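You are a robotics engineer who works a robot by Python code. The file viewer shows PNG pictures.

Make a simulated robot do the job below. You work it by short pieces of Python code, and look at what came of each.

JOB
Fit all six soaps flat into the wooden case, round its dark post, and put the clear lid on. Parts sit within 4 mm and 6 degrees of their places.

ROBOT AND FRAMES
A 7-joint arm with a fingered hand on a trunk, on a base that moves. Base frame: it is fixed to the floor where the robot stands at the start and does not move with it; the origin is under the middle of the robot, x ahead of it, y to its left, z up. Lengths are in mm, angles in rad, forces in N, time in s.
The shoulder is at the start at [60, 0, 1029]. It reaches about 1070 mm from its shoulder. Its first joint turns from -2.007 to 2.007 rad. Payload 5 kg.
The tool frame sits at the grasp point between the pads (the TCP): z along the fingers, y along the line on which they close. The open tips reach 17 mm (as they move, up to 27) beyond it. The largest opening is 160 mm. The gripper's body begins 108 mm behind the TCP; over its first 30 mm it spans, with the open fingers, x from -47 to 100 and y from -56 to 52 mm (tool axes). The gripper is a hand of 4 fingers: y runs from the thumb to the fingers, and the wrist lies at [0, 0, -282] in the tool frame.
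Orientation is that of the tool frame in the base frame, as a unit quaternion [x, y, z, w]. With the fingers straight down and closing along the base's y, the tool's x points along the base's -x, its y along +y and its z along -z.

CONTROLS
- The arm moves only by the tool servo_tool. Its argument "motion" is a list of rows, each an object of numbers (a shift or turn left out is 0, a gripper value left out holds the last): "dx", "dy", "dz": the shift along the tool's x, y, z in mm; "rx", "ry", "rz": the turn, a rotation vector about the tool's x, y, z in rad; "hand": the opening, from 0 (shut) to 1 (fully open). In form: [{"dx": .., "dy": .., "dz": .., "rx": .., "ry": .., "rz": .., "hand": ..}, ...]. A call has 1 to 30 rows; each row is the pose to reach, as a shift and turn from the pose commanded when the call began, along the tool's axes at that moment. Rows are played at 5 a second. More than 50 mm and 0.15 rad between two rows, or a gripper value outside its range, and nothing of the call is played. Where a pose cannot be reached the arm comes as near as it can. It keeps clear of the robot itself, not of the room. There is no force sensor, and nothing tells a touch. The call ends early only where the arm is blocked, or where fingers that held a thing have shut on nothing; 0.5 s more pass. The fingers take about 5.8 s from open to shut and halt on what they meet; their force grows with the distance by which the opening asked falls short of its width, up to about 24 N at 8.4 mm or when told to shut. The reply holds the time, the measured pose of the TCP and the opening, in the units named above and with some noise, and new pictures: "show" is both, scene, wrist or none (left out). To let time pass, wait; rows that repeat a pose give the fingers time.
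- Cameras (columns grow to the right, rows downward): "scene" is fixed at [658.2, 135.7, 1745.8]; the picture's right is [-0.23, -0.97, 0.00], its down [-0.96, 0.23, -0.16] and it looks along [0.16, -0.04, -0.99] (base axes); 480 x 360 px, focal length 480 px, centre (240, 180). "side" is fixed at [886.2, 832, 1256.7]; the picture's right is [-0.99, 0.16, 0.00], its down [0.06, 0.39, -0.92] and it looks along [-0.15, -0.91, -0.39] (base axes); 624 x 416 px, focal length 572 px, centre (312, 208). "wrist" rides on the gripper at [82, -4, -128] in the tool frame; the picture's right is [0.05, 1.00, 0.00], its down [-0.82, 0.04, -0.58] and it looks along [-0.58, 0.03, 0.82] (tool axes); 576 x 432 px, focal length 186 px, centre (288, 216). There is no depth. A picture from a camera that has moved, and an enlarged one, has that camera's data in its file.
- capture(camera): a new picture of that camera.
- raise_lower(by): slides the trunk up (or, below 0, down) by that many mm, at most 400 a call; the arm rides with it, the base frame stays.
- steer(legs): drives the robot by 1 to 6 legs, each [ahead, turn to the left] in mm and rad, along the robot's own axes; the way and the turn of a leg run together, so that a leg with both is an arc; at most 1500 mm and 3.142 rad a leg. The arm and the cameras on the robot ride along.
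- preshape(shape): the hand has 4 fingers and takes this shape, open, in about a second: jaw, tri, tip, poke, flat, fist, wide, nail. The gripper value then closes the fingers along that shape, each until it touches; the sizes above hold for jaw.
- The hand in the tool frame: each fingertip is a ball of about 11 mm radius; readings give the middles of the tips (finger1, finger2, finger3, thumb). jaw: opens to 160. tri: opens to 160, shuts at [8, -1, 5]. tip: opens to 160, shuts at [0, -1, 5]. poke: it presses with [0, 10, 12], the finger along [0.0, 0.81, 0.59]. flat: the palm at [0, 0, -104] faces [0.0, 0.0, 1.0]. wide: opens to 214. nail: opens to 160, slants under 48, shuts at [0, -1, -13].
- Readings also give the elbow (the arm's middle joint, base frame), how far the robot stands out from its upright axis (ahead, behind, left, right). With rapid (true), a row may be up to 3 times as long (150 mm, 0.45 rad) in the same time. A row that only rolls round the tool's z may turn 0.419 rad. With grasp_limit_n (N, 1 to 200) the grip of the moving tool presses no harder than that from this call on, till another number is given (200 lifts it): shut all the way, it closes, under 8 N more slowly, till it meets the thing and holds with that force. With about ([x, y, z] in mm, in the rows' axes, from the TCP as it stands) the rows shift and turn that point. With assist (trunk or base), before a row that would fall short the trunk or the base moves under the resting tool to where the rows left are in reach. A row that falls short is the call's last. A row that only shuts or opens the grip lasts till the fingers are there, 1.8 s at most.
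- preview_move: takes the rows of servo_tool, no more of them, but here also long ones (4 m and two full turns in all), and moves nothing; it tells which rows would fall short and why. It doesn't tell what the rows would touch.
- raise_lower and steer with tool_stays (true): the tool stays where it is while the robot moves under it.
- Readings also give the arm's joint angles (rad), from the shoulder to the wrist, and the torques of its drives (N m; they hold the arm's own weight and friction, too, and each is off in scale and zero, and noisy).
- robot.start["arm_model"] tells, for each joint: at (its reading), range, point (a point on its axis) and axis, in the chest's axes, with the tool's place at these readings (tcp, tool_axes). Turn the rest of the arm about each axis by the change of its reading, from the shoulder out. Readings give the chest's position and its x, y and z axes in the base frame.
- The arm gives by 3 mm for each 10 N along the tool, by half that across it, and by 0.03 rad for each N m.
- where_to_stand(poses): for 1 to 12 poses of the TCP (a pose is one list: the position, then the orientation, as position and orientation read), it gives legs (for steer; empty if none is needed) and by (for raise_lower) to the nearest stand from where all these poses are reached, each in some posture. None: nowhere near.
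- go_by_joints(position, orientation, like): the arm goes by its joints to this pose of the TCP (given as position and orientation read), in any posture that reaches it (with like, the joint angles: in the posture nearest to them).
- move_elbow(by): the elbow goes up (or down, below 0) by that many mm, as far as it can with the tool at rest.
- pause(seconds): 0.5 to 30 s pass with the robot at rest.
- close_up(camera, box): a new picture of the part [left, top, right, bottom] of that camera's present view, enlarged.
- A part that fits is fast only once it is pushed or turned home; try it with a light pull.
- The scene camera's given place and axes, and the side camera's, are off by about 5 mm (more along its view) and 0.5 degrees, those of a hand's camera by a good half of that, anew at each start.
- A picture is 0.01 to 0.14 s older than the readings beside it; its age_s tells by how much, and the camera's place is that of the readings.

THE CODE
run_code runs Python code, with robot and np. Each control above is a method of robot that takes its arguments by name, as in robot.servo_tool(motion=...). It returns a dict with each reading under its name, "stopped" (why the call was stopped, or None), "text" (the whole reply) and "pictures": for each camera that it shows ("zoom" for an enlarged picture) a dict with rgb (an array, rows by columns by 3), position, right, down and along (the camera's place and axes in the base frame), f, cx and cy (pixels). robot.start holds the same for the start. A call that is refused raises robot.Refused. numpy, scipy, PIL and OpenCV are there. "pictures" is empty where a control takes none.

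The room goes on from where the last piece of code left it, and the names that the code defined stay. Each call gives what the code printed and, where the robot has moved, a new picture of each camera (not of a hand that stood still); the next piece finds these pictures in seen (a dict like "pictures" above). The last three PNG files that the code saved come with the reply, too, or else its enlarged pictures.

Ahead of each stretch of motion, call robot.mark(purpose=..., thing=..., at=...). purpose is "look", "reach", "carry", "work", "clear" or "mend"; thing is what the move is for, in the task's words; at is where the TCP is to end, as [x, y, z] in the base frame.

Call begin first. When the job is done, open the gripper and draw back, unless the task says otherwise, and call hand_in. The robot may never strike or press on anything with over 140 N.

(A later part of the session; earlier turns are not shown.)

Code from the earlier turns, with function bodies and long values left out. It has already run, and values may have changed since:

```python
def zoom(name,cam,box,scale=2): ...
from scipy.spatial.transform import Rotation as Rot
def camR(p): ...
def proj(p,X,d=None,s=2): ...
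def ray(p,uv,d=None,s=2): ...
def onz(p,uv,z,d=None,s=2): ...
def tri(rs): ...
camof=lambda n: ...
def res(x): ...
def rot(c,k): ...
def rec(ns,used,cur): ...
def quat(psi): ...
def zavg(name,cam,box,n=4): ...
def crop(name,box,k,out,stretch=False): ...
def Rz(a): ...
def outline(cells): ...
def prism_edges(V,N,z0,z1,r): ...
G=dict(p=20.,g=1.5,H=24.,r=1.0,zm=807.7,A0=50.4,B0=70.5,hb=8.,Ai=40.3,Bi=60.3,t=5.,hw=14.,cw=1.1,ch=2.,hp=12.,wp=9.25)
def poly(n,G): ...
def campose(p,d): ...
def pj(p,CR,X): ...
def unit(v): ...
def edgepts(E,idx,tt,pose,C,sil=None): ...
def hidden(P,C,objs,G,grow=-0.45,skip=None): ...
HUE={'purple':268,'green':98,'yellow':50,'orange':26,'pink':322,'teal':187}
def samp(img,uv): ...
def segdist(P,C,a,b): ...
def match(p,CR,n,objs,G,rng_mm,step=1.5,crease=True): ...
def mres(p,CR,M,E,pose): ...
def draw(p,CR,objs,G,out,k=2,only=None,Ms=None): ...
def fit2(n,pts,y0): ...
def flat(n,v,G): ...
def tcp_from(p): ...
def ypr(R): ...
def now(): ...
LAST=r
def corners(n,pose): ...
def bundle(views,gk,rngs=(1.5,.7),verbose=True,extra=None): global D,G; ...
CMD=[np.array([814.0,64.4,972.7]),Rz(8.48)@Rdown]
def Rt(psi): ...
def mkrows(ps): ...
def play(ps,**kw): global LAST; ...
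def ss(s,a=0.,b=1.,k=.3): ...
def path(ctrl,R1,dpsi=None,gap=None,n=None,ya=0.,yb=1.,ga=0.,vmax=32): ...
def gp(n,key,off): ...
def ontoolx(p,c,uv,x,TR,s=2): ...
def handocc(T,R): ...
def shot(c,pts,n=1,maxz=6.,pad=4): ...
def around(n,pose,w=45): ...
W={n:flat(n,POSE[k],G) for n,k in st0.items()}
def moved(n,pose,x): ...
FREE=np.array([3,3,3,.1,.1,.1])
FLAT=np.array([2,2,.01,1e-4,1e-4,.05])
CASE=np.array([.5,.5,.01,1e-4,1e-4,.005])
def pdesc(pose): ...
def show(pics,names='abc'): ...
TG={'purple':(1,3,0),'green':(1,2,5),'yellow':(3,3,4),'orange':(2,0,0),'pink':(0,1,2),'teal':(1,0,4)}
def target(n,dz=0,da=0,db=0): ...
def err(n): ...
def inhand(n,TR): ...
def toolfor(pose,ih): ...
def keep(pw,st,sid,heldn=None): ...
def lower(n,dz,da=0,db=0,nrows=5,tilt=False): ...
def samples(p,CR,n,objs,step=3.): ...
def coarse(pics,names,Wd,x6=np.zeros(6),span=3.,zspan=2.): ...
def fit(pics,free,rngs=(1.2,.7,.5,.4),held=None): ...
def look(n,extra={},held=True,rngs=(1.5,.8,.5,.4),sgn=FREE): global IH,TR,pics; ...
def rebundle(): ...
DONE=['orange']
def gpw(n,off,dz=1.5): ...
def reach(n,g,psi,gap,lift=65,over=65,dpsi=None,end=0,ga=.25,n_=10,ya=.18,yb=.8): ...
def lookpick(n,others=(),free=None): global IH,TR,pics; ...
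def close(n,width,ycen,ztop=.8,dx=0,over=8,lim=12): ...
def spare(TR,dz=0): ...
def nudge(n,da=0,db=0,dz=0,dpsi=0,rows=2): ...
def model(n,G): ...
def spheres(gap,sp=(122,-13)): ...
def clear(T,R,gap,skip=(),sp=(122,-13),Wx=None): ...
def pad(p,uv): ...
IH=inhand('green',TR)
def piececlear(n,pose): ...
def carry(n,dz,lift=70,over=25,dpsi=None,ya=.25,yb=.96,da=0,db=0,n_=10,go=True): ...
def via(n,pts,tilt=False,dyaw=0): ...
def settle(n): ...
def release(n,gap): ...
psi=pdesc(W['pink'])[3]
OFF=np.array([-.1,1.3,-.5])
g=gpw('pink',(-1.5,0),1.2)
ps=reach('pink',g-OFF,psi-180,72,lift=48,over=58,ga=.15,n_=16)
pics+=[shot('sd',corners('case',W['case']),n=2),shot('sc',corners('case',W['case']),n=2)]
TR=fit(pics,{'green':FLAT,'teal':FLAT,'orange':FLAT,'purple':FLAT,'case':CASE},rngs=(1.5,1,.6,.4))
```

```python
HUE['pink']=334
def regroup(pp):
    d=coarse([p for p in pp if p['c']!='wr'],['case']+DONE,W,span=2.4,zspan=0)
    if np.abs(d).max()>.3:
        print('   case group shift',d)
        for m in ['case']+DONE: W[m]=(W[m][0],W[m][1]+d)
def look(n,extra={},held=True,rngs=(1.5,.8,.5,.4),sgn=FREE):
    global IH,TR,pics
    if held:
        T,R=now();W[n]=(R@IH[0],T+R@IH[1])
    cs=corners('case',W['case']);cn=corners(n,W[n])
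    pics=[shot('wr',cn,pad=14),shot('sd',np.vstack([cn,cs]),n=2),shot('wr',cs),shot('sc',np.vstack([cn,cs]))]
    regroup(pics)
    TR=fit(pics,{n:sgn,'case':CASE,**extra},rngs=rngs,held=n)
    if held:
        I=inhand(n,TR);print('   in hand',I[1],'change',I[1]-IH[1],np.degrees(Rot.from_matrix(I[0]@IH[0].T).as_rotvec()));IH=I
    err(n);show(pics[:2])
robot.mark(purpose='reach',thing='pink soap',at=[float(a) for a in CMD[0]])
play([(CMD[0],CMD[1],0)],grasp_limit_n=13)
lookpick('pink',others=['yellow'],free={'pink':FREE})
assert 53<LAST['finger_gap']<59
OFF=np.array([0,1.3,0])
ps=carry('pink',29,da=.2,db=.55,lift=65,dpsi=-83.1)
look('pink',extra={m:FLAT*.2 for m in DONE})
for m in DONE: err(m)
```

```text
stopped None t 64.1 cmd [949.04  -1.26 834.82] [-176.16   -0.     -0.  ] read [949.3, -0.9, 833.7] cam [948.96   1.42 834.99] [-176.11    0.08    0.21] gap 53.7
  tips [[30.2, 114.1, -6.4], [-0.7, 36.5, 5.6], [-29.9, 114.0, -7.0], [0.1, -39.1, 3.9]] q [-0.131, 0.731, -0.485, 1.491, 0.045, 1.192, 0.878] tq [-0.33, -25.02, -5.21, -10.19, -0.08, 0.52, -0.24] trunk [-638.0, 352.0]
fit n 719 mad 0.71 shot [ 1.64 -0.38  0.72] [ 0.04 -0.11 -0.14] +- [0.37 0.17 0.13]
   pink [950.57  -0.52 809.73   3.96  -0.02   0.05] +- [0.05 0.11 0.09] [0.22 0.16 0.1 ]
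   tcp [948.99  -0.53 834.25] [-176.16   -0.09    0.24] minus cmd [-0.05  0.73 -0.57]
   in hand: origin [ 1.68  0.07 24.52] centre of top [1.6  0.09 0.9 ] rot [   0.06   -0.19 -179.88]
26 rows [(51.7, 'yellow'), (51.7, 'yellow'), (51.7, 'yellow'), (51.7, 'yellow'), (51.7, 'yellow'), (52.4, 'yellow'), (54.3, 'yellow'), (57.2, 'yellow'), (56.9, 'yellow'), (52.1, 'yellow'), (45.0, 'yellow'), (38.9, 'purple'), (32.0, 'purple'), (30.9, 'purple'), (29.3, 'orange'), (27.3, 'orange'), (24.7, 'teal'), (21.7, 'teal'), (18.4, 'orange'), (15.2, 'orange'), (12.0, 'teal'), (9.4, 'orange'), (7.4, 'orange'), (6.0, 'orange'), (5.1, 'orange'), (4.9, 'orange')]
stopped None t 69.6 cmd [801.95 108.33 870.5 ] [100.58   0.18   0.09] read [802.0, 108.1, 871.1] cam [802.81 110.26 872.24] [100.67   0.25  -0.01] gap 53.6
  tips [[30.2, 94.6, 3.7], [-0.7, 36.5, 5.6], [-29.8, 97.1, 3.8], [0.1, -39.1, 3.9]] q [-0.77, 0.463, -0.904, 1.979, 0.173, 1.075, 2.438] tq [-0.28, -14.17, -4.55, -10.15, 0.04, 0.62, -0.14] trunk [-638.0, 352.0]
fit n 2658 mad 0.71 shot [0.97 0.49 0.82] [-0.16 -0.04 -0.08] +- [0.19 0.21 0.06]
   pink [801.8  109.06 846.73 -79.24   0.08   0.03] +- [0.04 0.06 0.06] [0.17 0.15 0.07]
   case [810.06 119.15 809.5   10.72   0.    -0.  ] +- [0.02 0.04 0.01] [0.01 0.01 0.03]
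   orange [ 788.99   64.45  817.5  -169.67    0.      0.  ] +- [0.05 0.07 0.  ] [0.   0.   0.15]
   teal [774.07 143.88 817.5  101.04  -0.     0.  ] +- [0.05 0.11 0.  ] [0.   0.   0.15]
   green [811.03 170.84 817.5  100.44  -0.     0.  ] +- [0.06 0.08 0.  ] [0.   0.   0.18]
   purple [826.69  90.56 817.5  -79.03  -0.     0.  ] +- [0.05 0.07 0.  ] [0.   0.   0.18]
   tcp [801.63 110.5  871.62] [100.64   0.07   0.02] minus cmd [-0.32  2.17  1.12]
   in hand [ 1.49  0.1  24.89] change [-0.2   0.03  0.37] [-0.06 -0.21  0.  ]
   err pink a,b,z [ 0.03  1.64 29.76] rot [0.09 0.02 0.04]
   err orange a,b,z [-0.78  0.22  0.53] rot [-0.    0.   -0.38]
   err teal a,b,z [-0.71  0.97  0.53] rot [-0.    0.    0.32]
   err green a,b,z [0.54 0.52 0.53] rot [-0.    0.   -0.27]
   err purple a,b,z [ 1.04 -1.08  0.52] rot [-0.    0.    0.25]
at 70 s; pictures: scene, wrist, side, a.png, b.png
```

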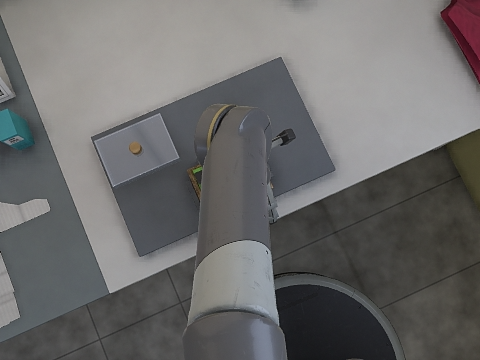

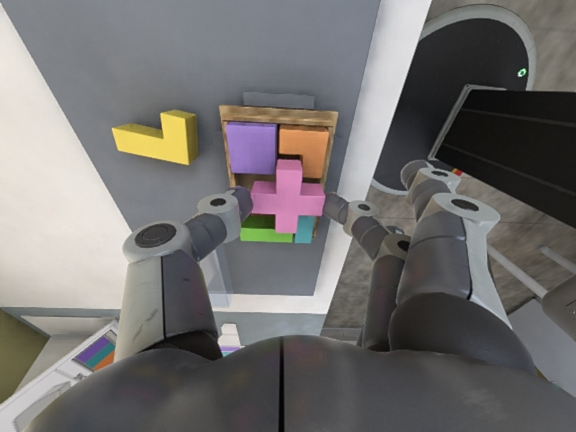

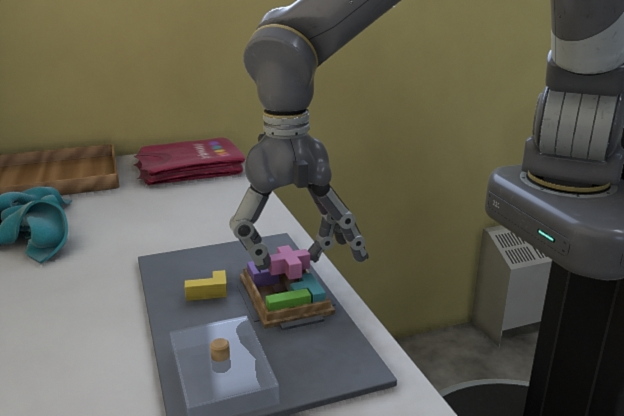

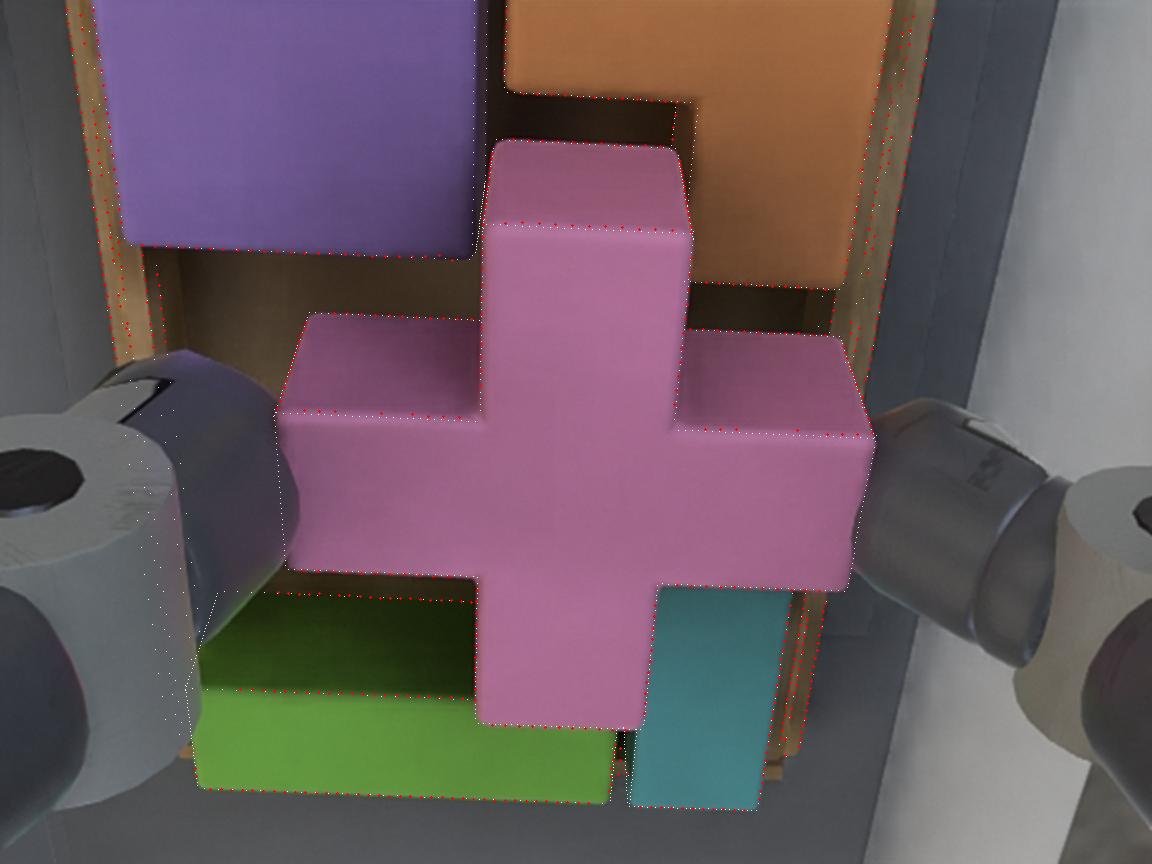

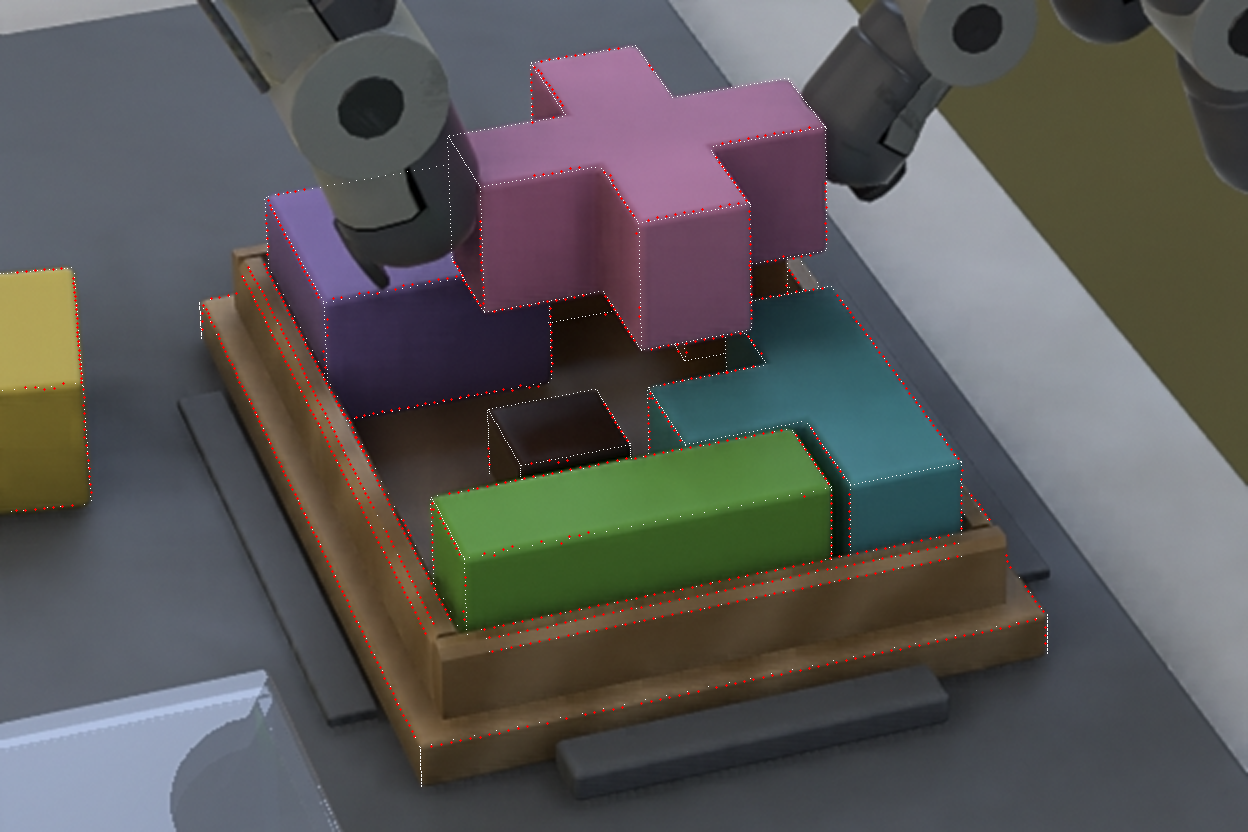

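```python
via('pink',[(.1,.9,28.5),(.1,.7,26),(.1,.6,22.5),(0,.3,19),(-.2,.1,16.5),(-.2,.05,15.5)])
look('pink',extra={m:FLAT*.2 for m in DONE})
for m in DONE: err(m)
```

```text
end: finger 6.0 teal | knuckle 29.1 orange | thumb 4.9 purple | spare 54.2 case
stopped None t 71.4 cmd [802.03 106.73 856.25] [100.54   0.18   0.09] read [801.7, 107.3, 854.9] cam [802.49 108.34 854.71] [100.7    0.24  -0.07] gap 53.6
  tips [[30.2, 94.6, 3.7], [-0.7, 36.5, 5.6], [-29.8, 97.1, 3.8], [0.1, -39.1, 3.9]] q [-0.747, 0.489, -0.885, 1.993, 0.215, 1.038, 2.421] tq [-0.73, -15.39, -5.24, -9.91, -0.01, 0.77, -0.2] trunk [-638.0, 352.0]
fit n 2426 mad 0.71 shot [0.06 0.35 0.11] [-0.07 -0.14 -0.08] +- [0.19 0.19 0.06]
   pink [802.2  107.17 829.83 -79.21   0.5    0.04] +- [0.04 0.06 0.06] [0.19 0.16 0.07]
   case [810.07 119.14 809.5   10.71   0.    -0.  ] +- [0.02 0.04 0.01] [0.01 0.01 0.03]
   orange [ 789.14   63.71  817.5  -169.25    0.      0.  ] +- [0.05 0.07 0.  ] [0.   0.   0.15]
   teal [774.09 143.94 817.5  101.08  -0.     0.  ] +- [0.04 0.1  0.  ] [0.   0.   0.14]
   green [811.06 170.75 817.5  100.37  -0.     0.  ] +- [0.05 0.08 0.  ] [0.   0.   0.23]
   purple [826.72  90.57 817.5  -79.13  -0.     0.  ] +- [0.05 0.07 0.  ] [0.   0.   0.18]
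   tcp [802.02 108.42 854.72] [100.71   0.13   0.07] minus cmd [-0.    1.69 -1.53]
   in hand [ 1.32  0.04 24.88] change [-0.16 -0.05 -0.01] [ 0.1  -0.34  0.04]
   err pink a,b,z [ 0.06 -0.29 12.86] rot [ 0.5  -0.05  0.08]
   err orange a,b,z [-0.81 -0.49  0.53] rot [-0.    0.    0.04]
   err teal a,b,z [-0.68  1.03  0.53] rot [-0.    0.    0.37]
   err green a,b,z [0.55 0.43 0.53] rot [-0.    0.   -0.34]
   err purple a,b,z [ 1.06 -1.09  0.52] rot [-0.    0.    0.16]
at 71 s; pictures: scene, wrist, side, a.png, b.png
```

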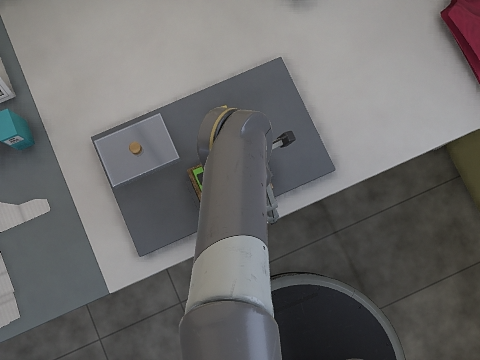

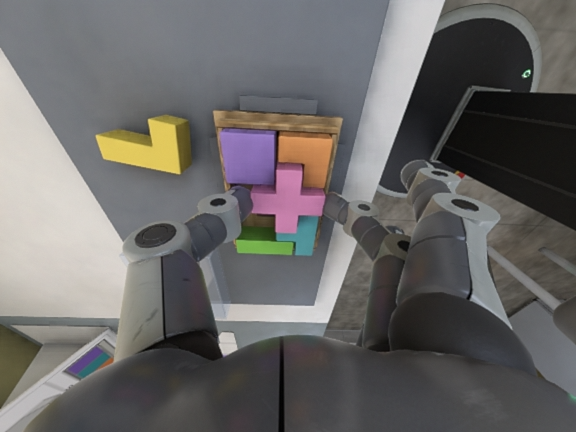

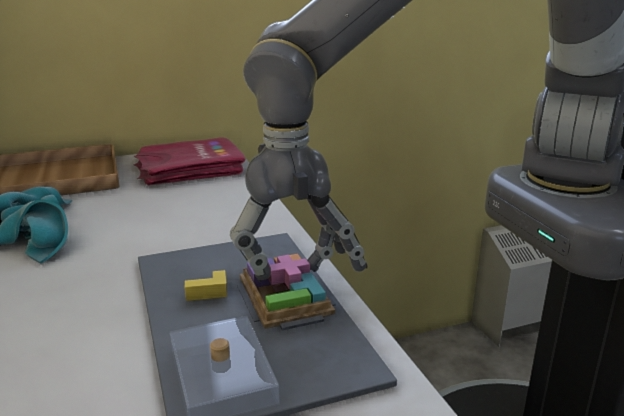

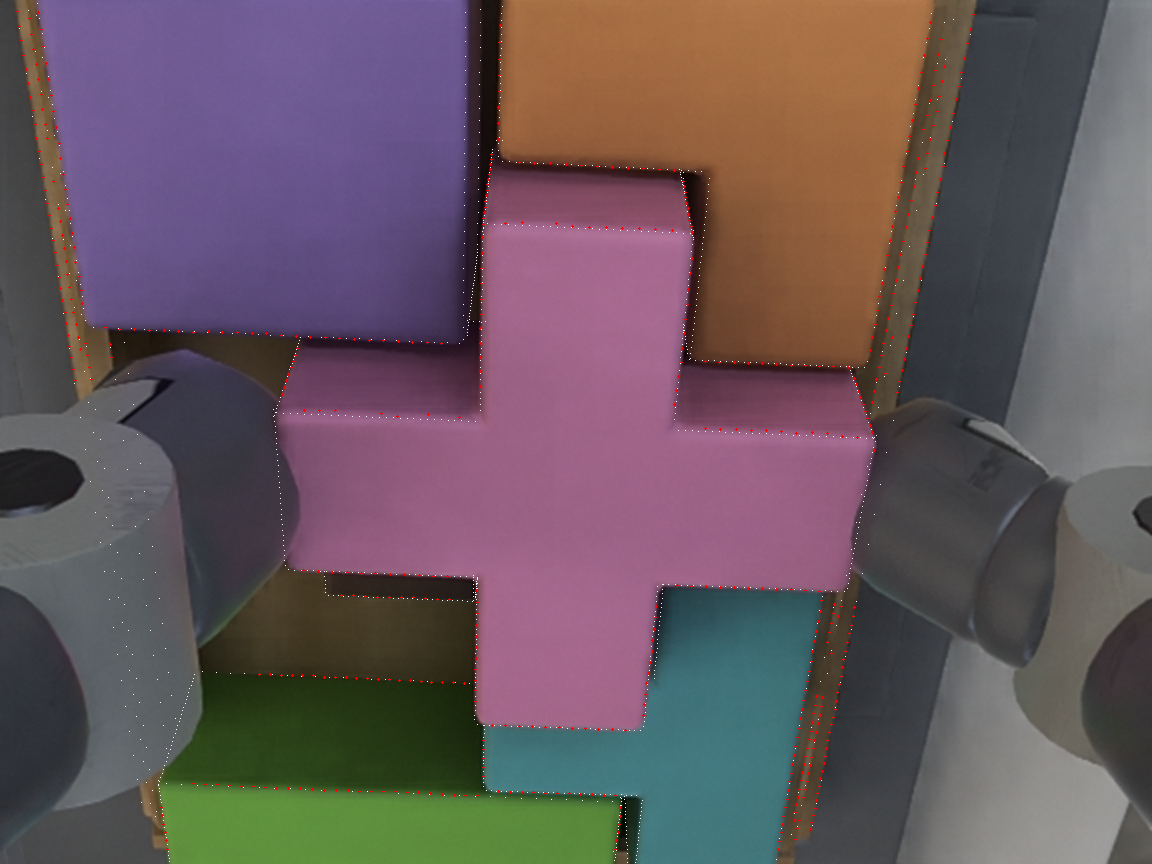

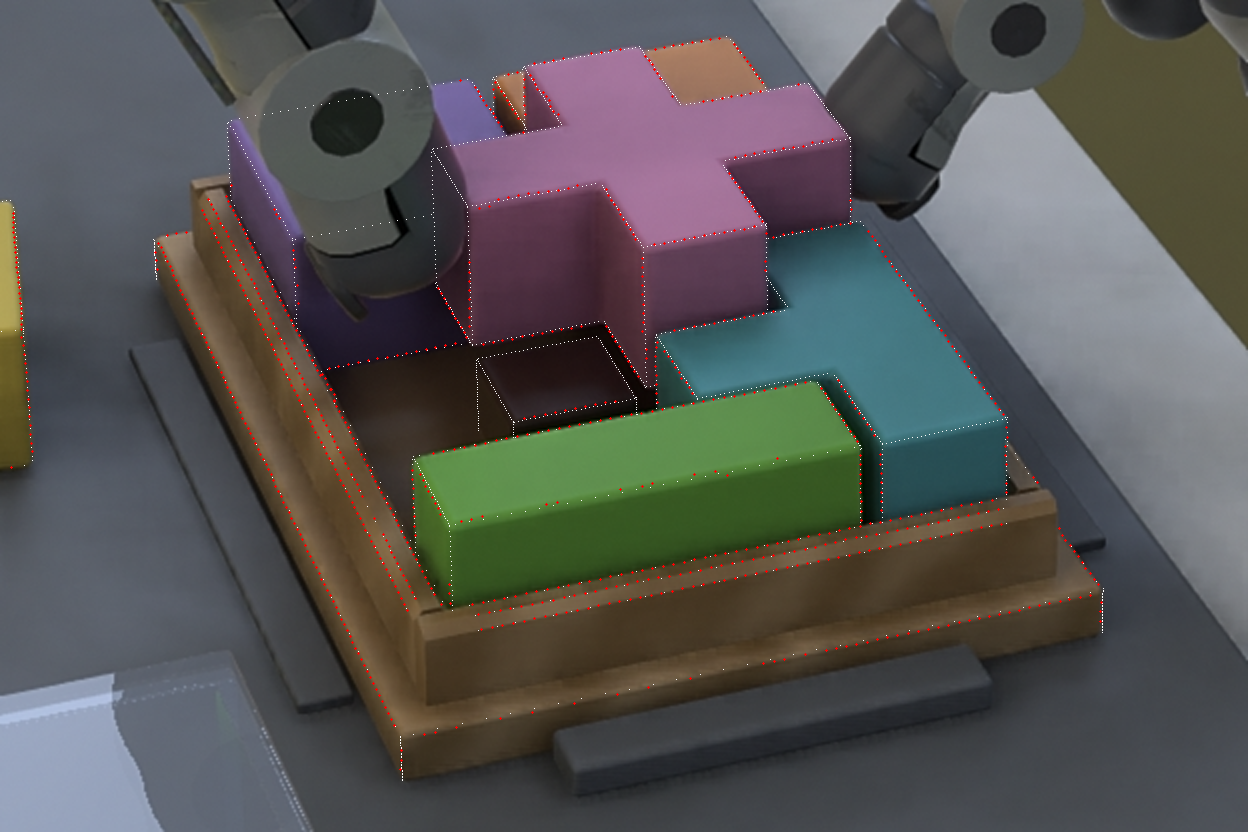

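```python
via('pink',[(-.2,-.25,11.3),(-.3,-.2,9),(-.6,-.2,6.8),(-.7,-.2,5.8)])
look('pink',extra={m:FLAT*.2 for m in DONE});print(clear(*TR,54,['pink'],(95,4)),'||',clear(*TR,64,['pink']))
```

```text
end: finger 2.6 case | knuckle 22.8 orange | thumb 0.7 purple | spare 50.5 case
stopped None t 72.7 cmd [801.26 106.67 849.19] [100.46   0.18   0.09] read [801.0, 107.1, 848.5] cam [802.01 108.44 849.87] [100.77   0.34  -0.04] gap 53.6
  tips [[30.2, 94.6, 3.7], [-0.7, 36.5, 5.6], [-29.8, 97.1, 3.8], [0.1, -39.1, 3.9]] q [-0.74, 0.497, -0.876, 1.998, 0.23, 1.023, 2.416] tq [-0.33, -15.15, -5.35, -9.7, 0.06, 0.5, -0.16] trunk [-638.0, 352.0]
fit n 2298 mad 0.63 shot [ 0.55 -0.07  0.3 ] [-0.14 -0.07 -0.14] +- [0.19 0.18 0.06]
   pink [801.51 106.86 824.5  -79.21   0.58  -0.07] +- [0.05 0.06 0.07] [0.18 0.21 0.08]
   case [810.06 119.13 809.5   10.72   0.    -0.  ] +- [0.02 0.04 0.01] [0.01 0.01 0.03]
   orange [ 789.16   63.65  817.5  -169.17    0.      0.  ] +- [0.05 0.06 0.  ] [0.   0.   0.15]
   teal [774.09 143.96 817.5  101.11  -0.     0.  ] +- [0.04 0.1  0.  ] [0.   0.   0.13]
   green [811.06 170.74 817.5  100.29  -0.     0.  ] +- [0.05 0.07 0.  ] [0.   0.   0.23]
   purple [826.74  90.58 817.5  -79.17  -0.     0.  ] +- [0.05 0.07 0.  ] [0.   0.   0.18]
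   tcp [801.32 108.08 849.39] [100.7    0.18   0.07] minus cmd [0.05 1.4  0.2 ]
   in hand [ 1.31  0.02 24.88] change [-0.01 -0.03  0.  ] [ 0.12 -0.02 -0.01]
   err pink a,b,z [-0.66 -0.44  7.53] rot [ 0.56 -0.18  0.08]
finger 3.4 teal | knuckle 23.9 orange | thumb 0.9 purple | spare 51.2 case || finger 6.7 case | knuckle 27.6 orange | thumb 0.9 purple | spare 83.1 case
at 73 s; pictures: scene, wrist, side, a.png, b.png
```

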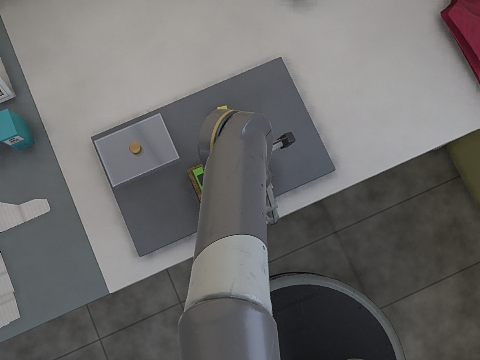

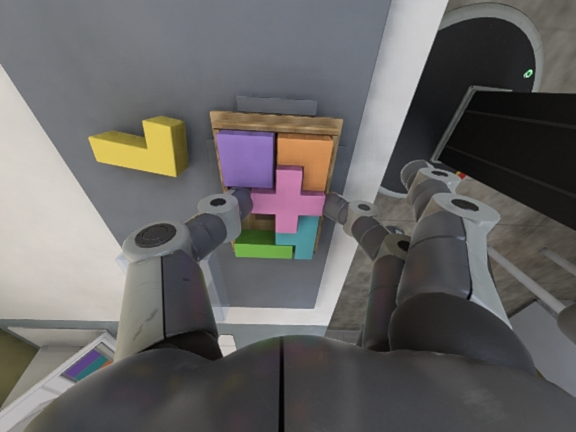

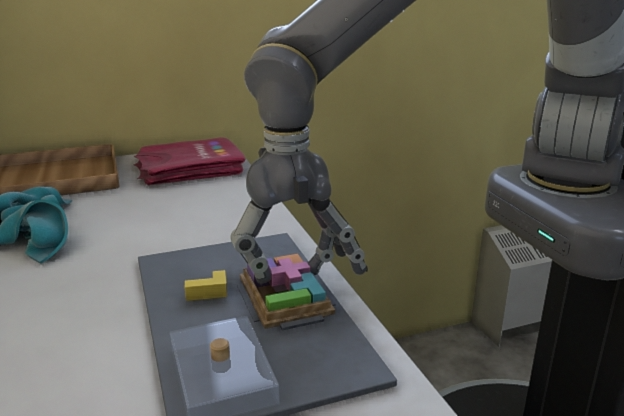

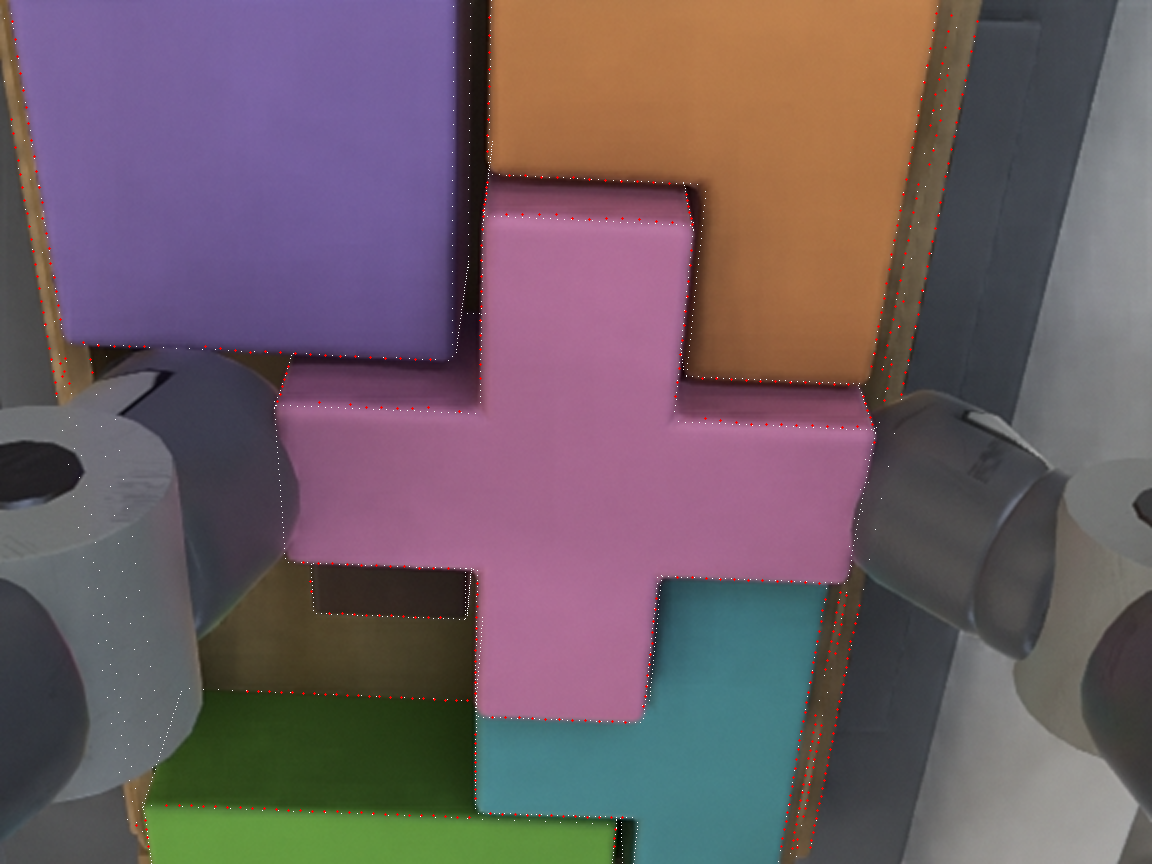

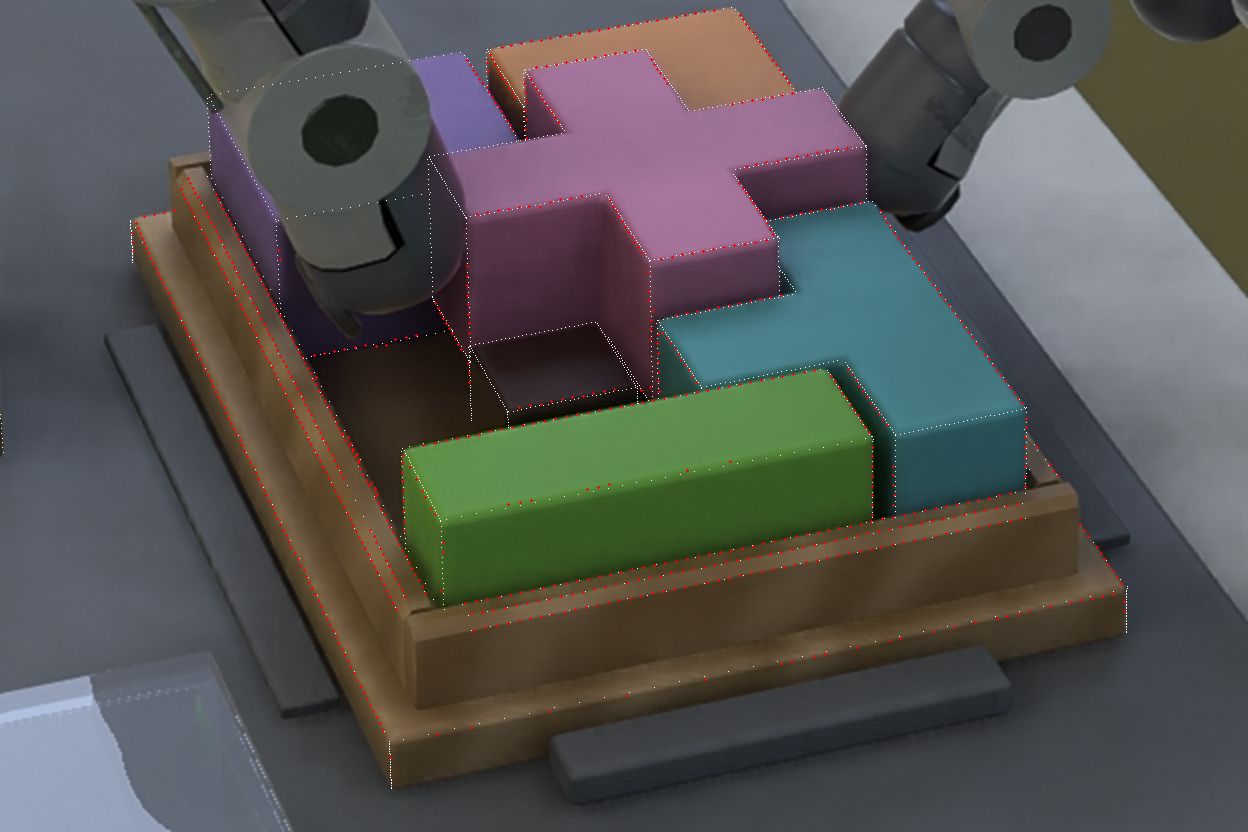

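```python
release('pink',65);DONE.append('pink');settle('pink')
print(clear(*TR,LAST['finger_gap']))
psi=pdesc(W['yellow'])[3]-180
for o in(20,21,22):
    g=gpw('yellow',(o,0),1.5);print(o,clear(g,Rt(psi),30),'||',clear(g,Rt(psi),16,['yellow'],(95,4)))
for o in(20.5,21.5):
  for dz in(9,10,11,12,13):
    R,T=target('yellow',dz+.5,.2,0);T=T+R@[o,0,G['H']+1.];print(o,dz,clear(T,Rt(100.7),16,['yellow'],(95,4)),'||',clear(T,Rt(100.7),21,['yellow'])[:60])
```

```text
stopped None t 74.0 cmd [801.26 106.67 849.19] [100.46   0.18   0.09] read [801.1, 107.1, 848.7] cam [802.13 108.42 849.95] [100.78   0.33  -0.04] gap 64.3
  tips [[30.0, 104.2, -0.3], [-0.5, 41.9, 5.9], [-30.2, 105.2, -1.2], [-0.5, -44.4, 3.4]] q [-0.74, 0.497, -0.876, 1.998, 0.23, 1.023, 2.416] tq [-0.14, -15.48, -4.59, -9.03, 0.03, 0.58, -0.15] trunk [-638.0, 352.0]
fit n 2466 mad 0.65 shot [ 0.55 -0.16  0.62] [-0.11 -0.05 -0.14] +- [0.19 0.17 0.06]
   pink [801.67 107.45 817.65 -79.19   0.38   0.06] +- [0.04 0.06 0.06] [0.19 0.19 0.08]
   case [810.07 119.14 809.5   10.71   0.    -0.  ] +- [0.02 0.04 0.01] [0.01 0.01 0.03]
   orange [ 789.16   63.69  817.51 -169.14    0.      0.  ] +- [0.05 0.06 0.01] [0.01 0.01 0.14]
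   teal [774.13 143.84 817.5  101.11  -0.     0.  ] +- [0.04 0.1  0.01] [0.01 0.01 0.13]
   green [811.06 170.78 817.5  100.32  -0.     0.  ] +- [0.05 0.08 0.01] [0.01 0.01 0.23]
   purple [826.81  90.65 817.5  -79.48   0.     0.  ] +- [0.05 0.07 0.01] [0.01 0.01 0.2 ]
   tcp [801.46 108.25 849.2 ] [100.69   0.2    0.05] minus cmd [0.2  1.58 0.01]
   err pink a,b,z [-0.41  0.1   0.68] rot [ 0.39 -0.01  0.09]
   err orange a,b,z [-0.81 -0.48  0.54] rot [-0.    0.    0.14]
   err teal a,b,z [-0.67  0.93  0.53] rot [-0.    0.01  0.4 ]
   err green a,b,z [0.55 0.47 0.53] rot [-0.    0.01 -0.4 ]
   err purple a,b,z [ 1.1  -1.08  0.53] rot [-0.    0.   -0.19]
finger 2.9 pink | knuckle 27.4 orange | thumb 1.0 purple | spare 82.8 case
20 finger 0.5 yellow | knuckle 11.3 yellow | thumb 5.3 yellow | spare 77.4 case || finger 45.2 case | knuckle 40.8 case | thumb 49.8 case | spare 47.7 case
21 finger 1.5 yellow | knuckle 11.3 yellow | thumb 5.3 yellow | spare 77.6 case || finger 46.2 case | knuckle 41.7 case | thumb 50.8 case | spare 48.1 case
22 finger 2.5 yellow | knuckle 11.3 yellow | thumb 5.3 yellow | spare 77.9 case || finger 47.1 case | knuckle 42.6 case | thumb 51.7 case | spare 48.5 case
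20.5 9 finger 1.0 pink | knuckle 9.0 teal | thumb 6.6 case | spare 14.5 orange || finger -0.1 pink | knuckle 9.8 teal | thumb 7.6 case | spare
20.5 10 finger 1.4 pink | knuckle 10.0 teal | thumb 7.6 case | spare 14.8 orange || finger 0.3 pink | knuckle 10.8 teal | thumb 8.5 case | spare
20.5 11 finger 1.9 pink | knuckle 11.0 teal | thumb 8.6 case | spare 15.1 orange || finger 0.4 pink | knuckle 11.8 teal | thumb 9.4 case | spare
20.5 12 finger 2.5 pink | knuckle 12.0 teal | thumb 9.5 case | spare 15.4 orange || finger 1.0 pink | knuckle 12.8 teal | thumb 10.3 case | spar
20.5 13 finger 3.1 pink | knuckle 13.0 teal | thumb 10.5 case | spare 15.8 orange || finger 1.8 pink | knuckle 13.8 teal | thumb 11.2 case | spar
21.5 9 finger 0.1 pink | knuckle 9.0 teal | thumb 6.6 case | spare 14.5 orange || finger -0.1 pink | knuckle 9.8 teal | thumb 7.6 case | spare
21.5 10 finger 0.5 pink | knuckle 10.0 teal | thumb 7.6 case | spare 14.8 orange || finger 0.3 pink | knuckle 10.8 teal | thumb 8.5 case | spare
21.5 11 finger 1.1 pink | knuckle 11.0 teal | thumb 8.6 case | spare 15.1 orange || finger 0.4 pink | knuckle 11.8 teal | thumb 9.4 case | spare
21.5 12 finger 1.7 pink | knuckle 12.0 teal | thumb 9.5 case | spare 15.4 orange || finger 1.0 pink | knuckle 12.8 teal | thumb 10.3 case | spar
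21.5 13 finger 2.3 pink | knuckle 13.0 teal | thumb 10.5 case | spare 15.8 orange || finger 1.8 pink | knuckle 13.8 teal | thumb 11.2 case | spar
at 74 s; pictures: scene, wrist, side, a.png, b.png
```

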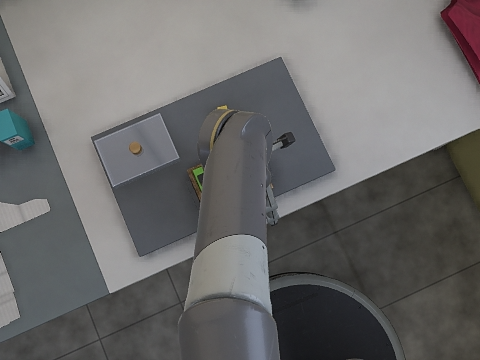

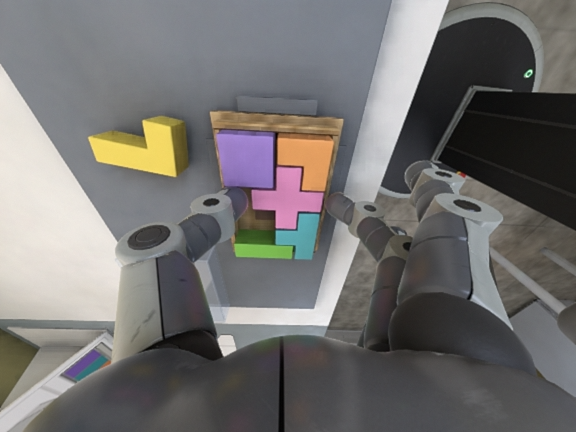

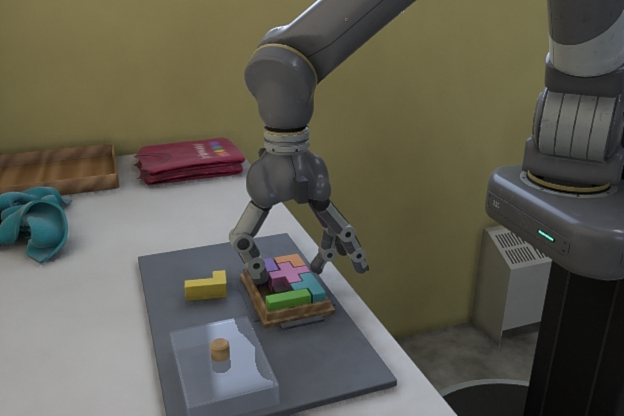

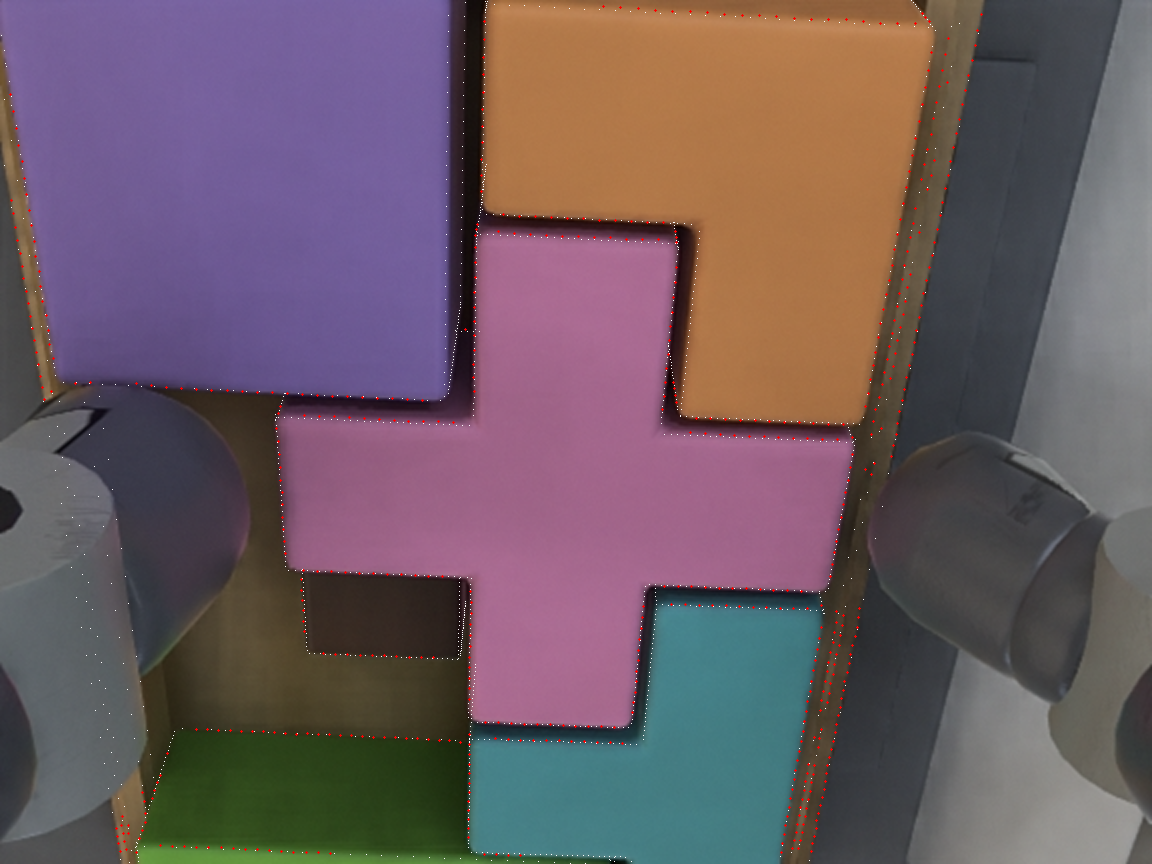

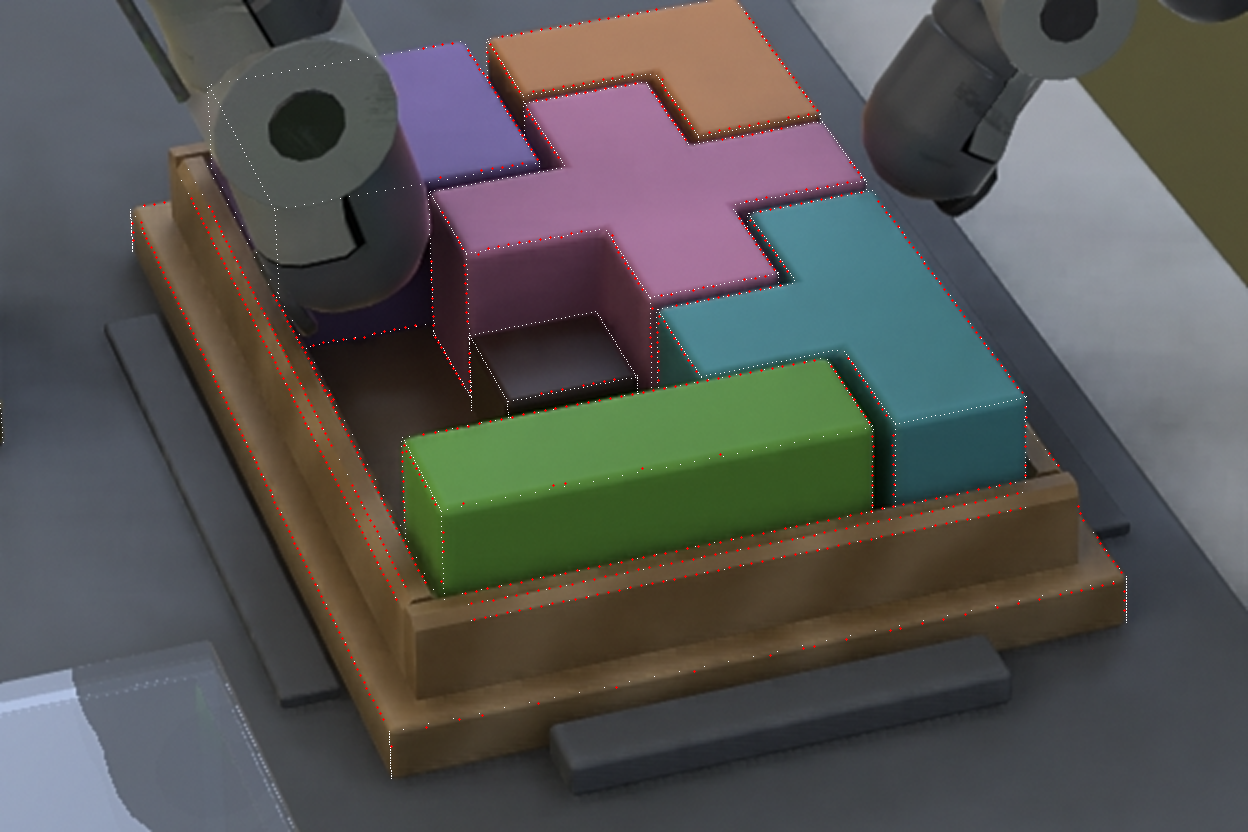

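```python
OFF=np.array([-.2,1.0,-.5])
g=gpw('yellow',(22,0),2.0)
ps=reach('yellow',g-OFF,psi,31,lift=45,over=58,ga=.27,n_=16,dpsi=(psi-ypr(CMD[1])[0])%360)
for T,R,gg in ps[::2]: print(T,ypr(R)[0].round(0),gg,clear(T,R,gg or 64))
play(ps)
lookpick('yellow');print(clear(*TR,LAST['finger_gap']))
```

```text
19 rows
[801.26 106.67 850.28] 100.0 None finger 3.5 pink | knuckle 28.4 orange | thumb -0.2 purple | spare 83.7 case
[801.26 106.67 858.89] 100.0 None finger 7.8 pink | knuckle 34.1 orange | thumb 3.3 purple | spare 87.2 orange
[801.26 106.67 874.14] 106.0 None finger 19.2 orange | knuckle 45.6 orange | thumb 17.8 purple | spare 89.9 orange
[808.52 106.34 887.82] 122.0 31 finger 26.4 orange | knuckle 47.9 orange | thumb 29.5 pink | spare 82.0 orange
[848.04 104.52 893.72] 138.0 31 finger 32.3 purple | knuckle 53.8 purple | thumb 41.7 purple | spare 67.4 orange
[902.58 102.   890.79] 154.0 31 finger 37.4 yellow | knuckle 51.7 purple | thumb 43.2 yellow | spare 72.3 orange
[924.92 100.97 877.63] 170.0 31 finger 24.4 yellow | knuckle 47.7 yellow | thumb 31.6 yellow | spare 85.5 purple
[925.3  100.95 857.62] -179.0 31 finger 8.2 yellow | knuckle 30.1 yellow | thumb 14.5 yellow | spare 88.2 case
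[925.3  100.95 841.22] -179.0 31 finger 2.9 yellow | knuckle 16.3 yellow | thumb 5.3 yellow | spare 81.3 case
[925.3  100.95 835.62] -179.0 31 finger 2.7 yellow | knuckle 13.0 yellow | thumb 4.8 yellow | spare 79.2 case
stopped None t 78.3 cmd [925.3  100.95 835.62] [-179.24    0.     -0.  ] read [924.7, 101.4, 834.8] cam [924.66 102.59 834.91] [-179.37    0.09    0.08] gap 31.0
  tips [[30.1, 118.7, -10.9], [-0.1, 26.4, 5.7], [-29.5, 123.8, -14.0], [-0.9, -27.4, 4.1]] q [-0.309, 0.679, -0.476, 1.578, 0.044, 1.143, 1.117] tq [-0.84, -24.16, -4.75, -10.08, 0.07, 0.47, -0.08] trunk [-638.0, 352.0]
fit n 1540 mad 0.50 shot [0.93 0.31 0.57] [ 0.02  0.12 -0.03] +- [0.1  0.12 0.11]
   tcp [924.07 101.94 834.66] [-179.46    0.17    0.11] minus cmd [-1.23  0.99 -0.96]
   in hand: origin [-20.92   0.16  25.2 ] centre of top [-5.94  5.03  1.53] rot [  -0.17   -0.11 -179.78]
finger 1.3 yellow | knuckle 11.6 yellow | thumb 5.8 yellow | spare 77.3 case
at 78 s; pictures: scene, wrist, side, a.png, b.png
```

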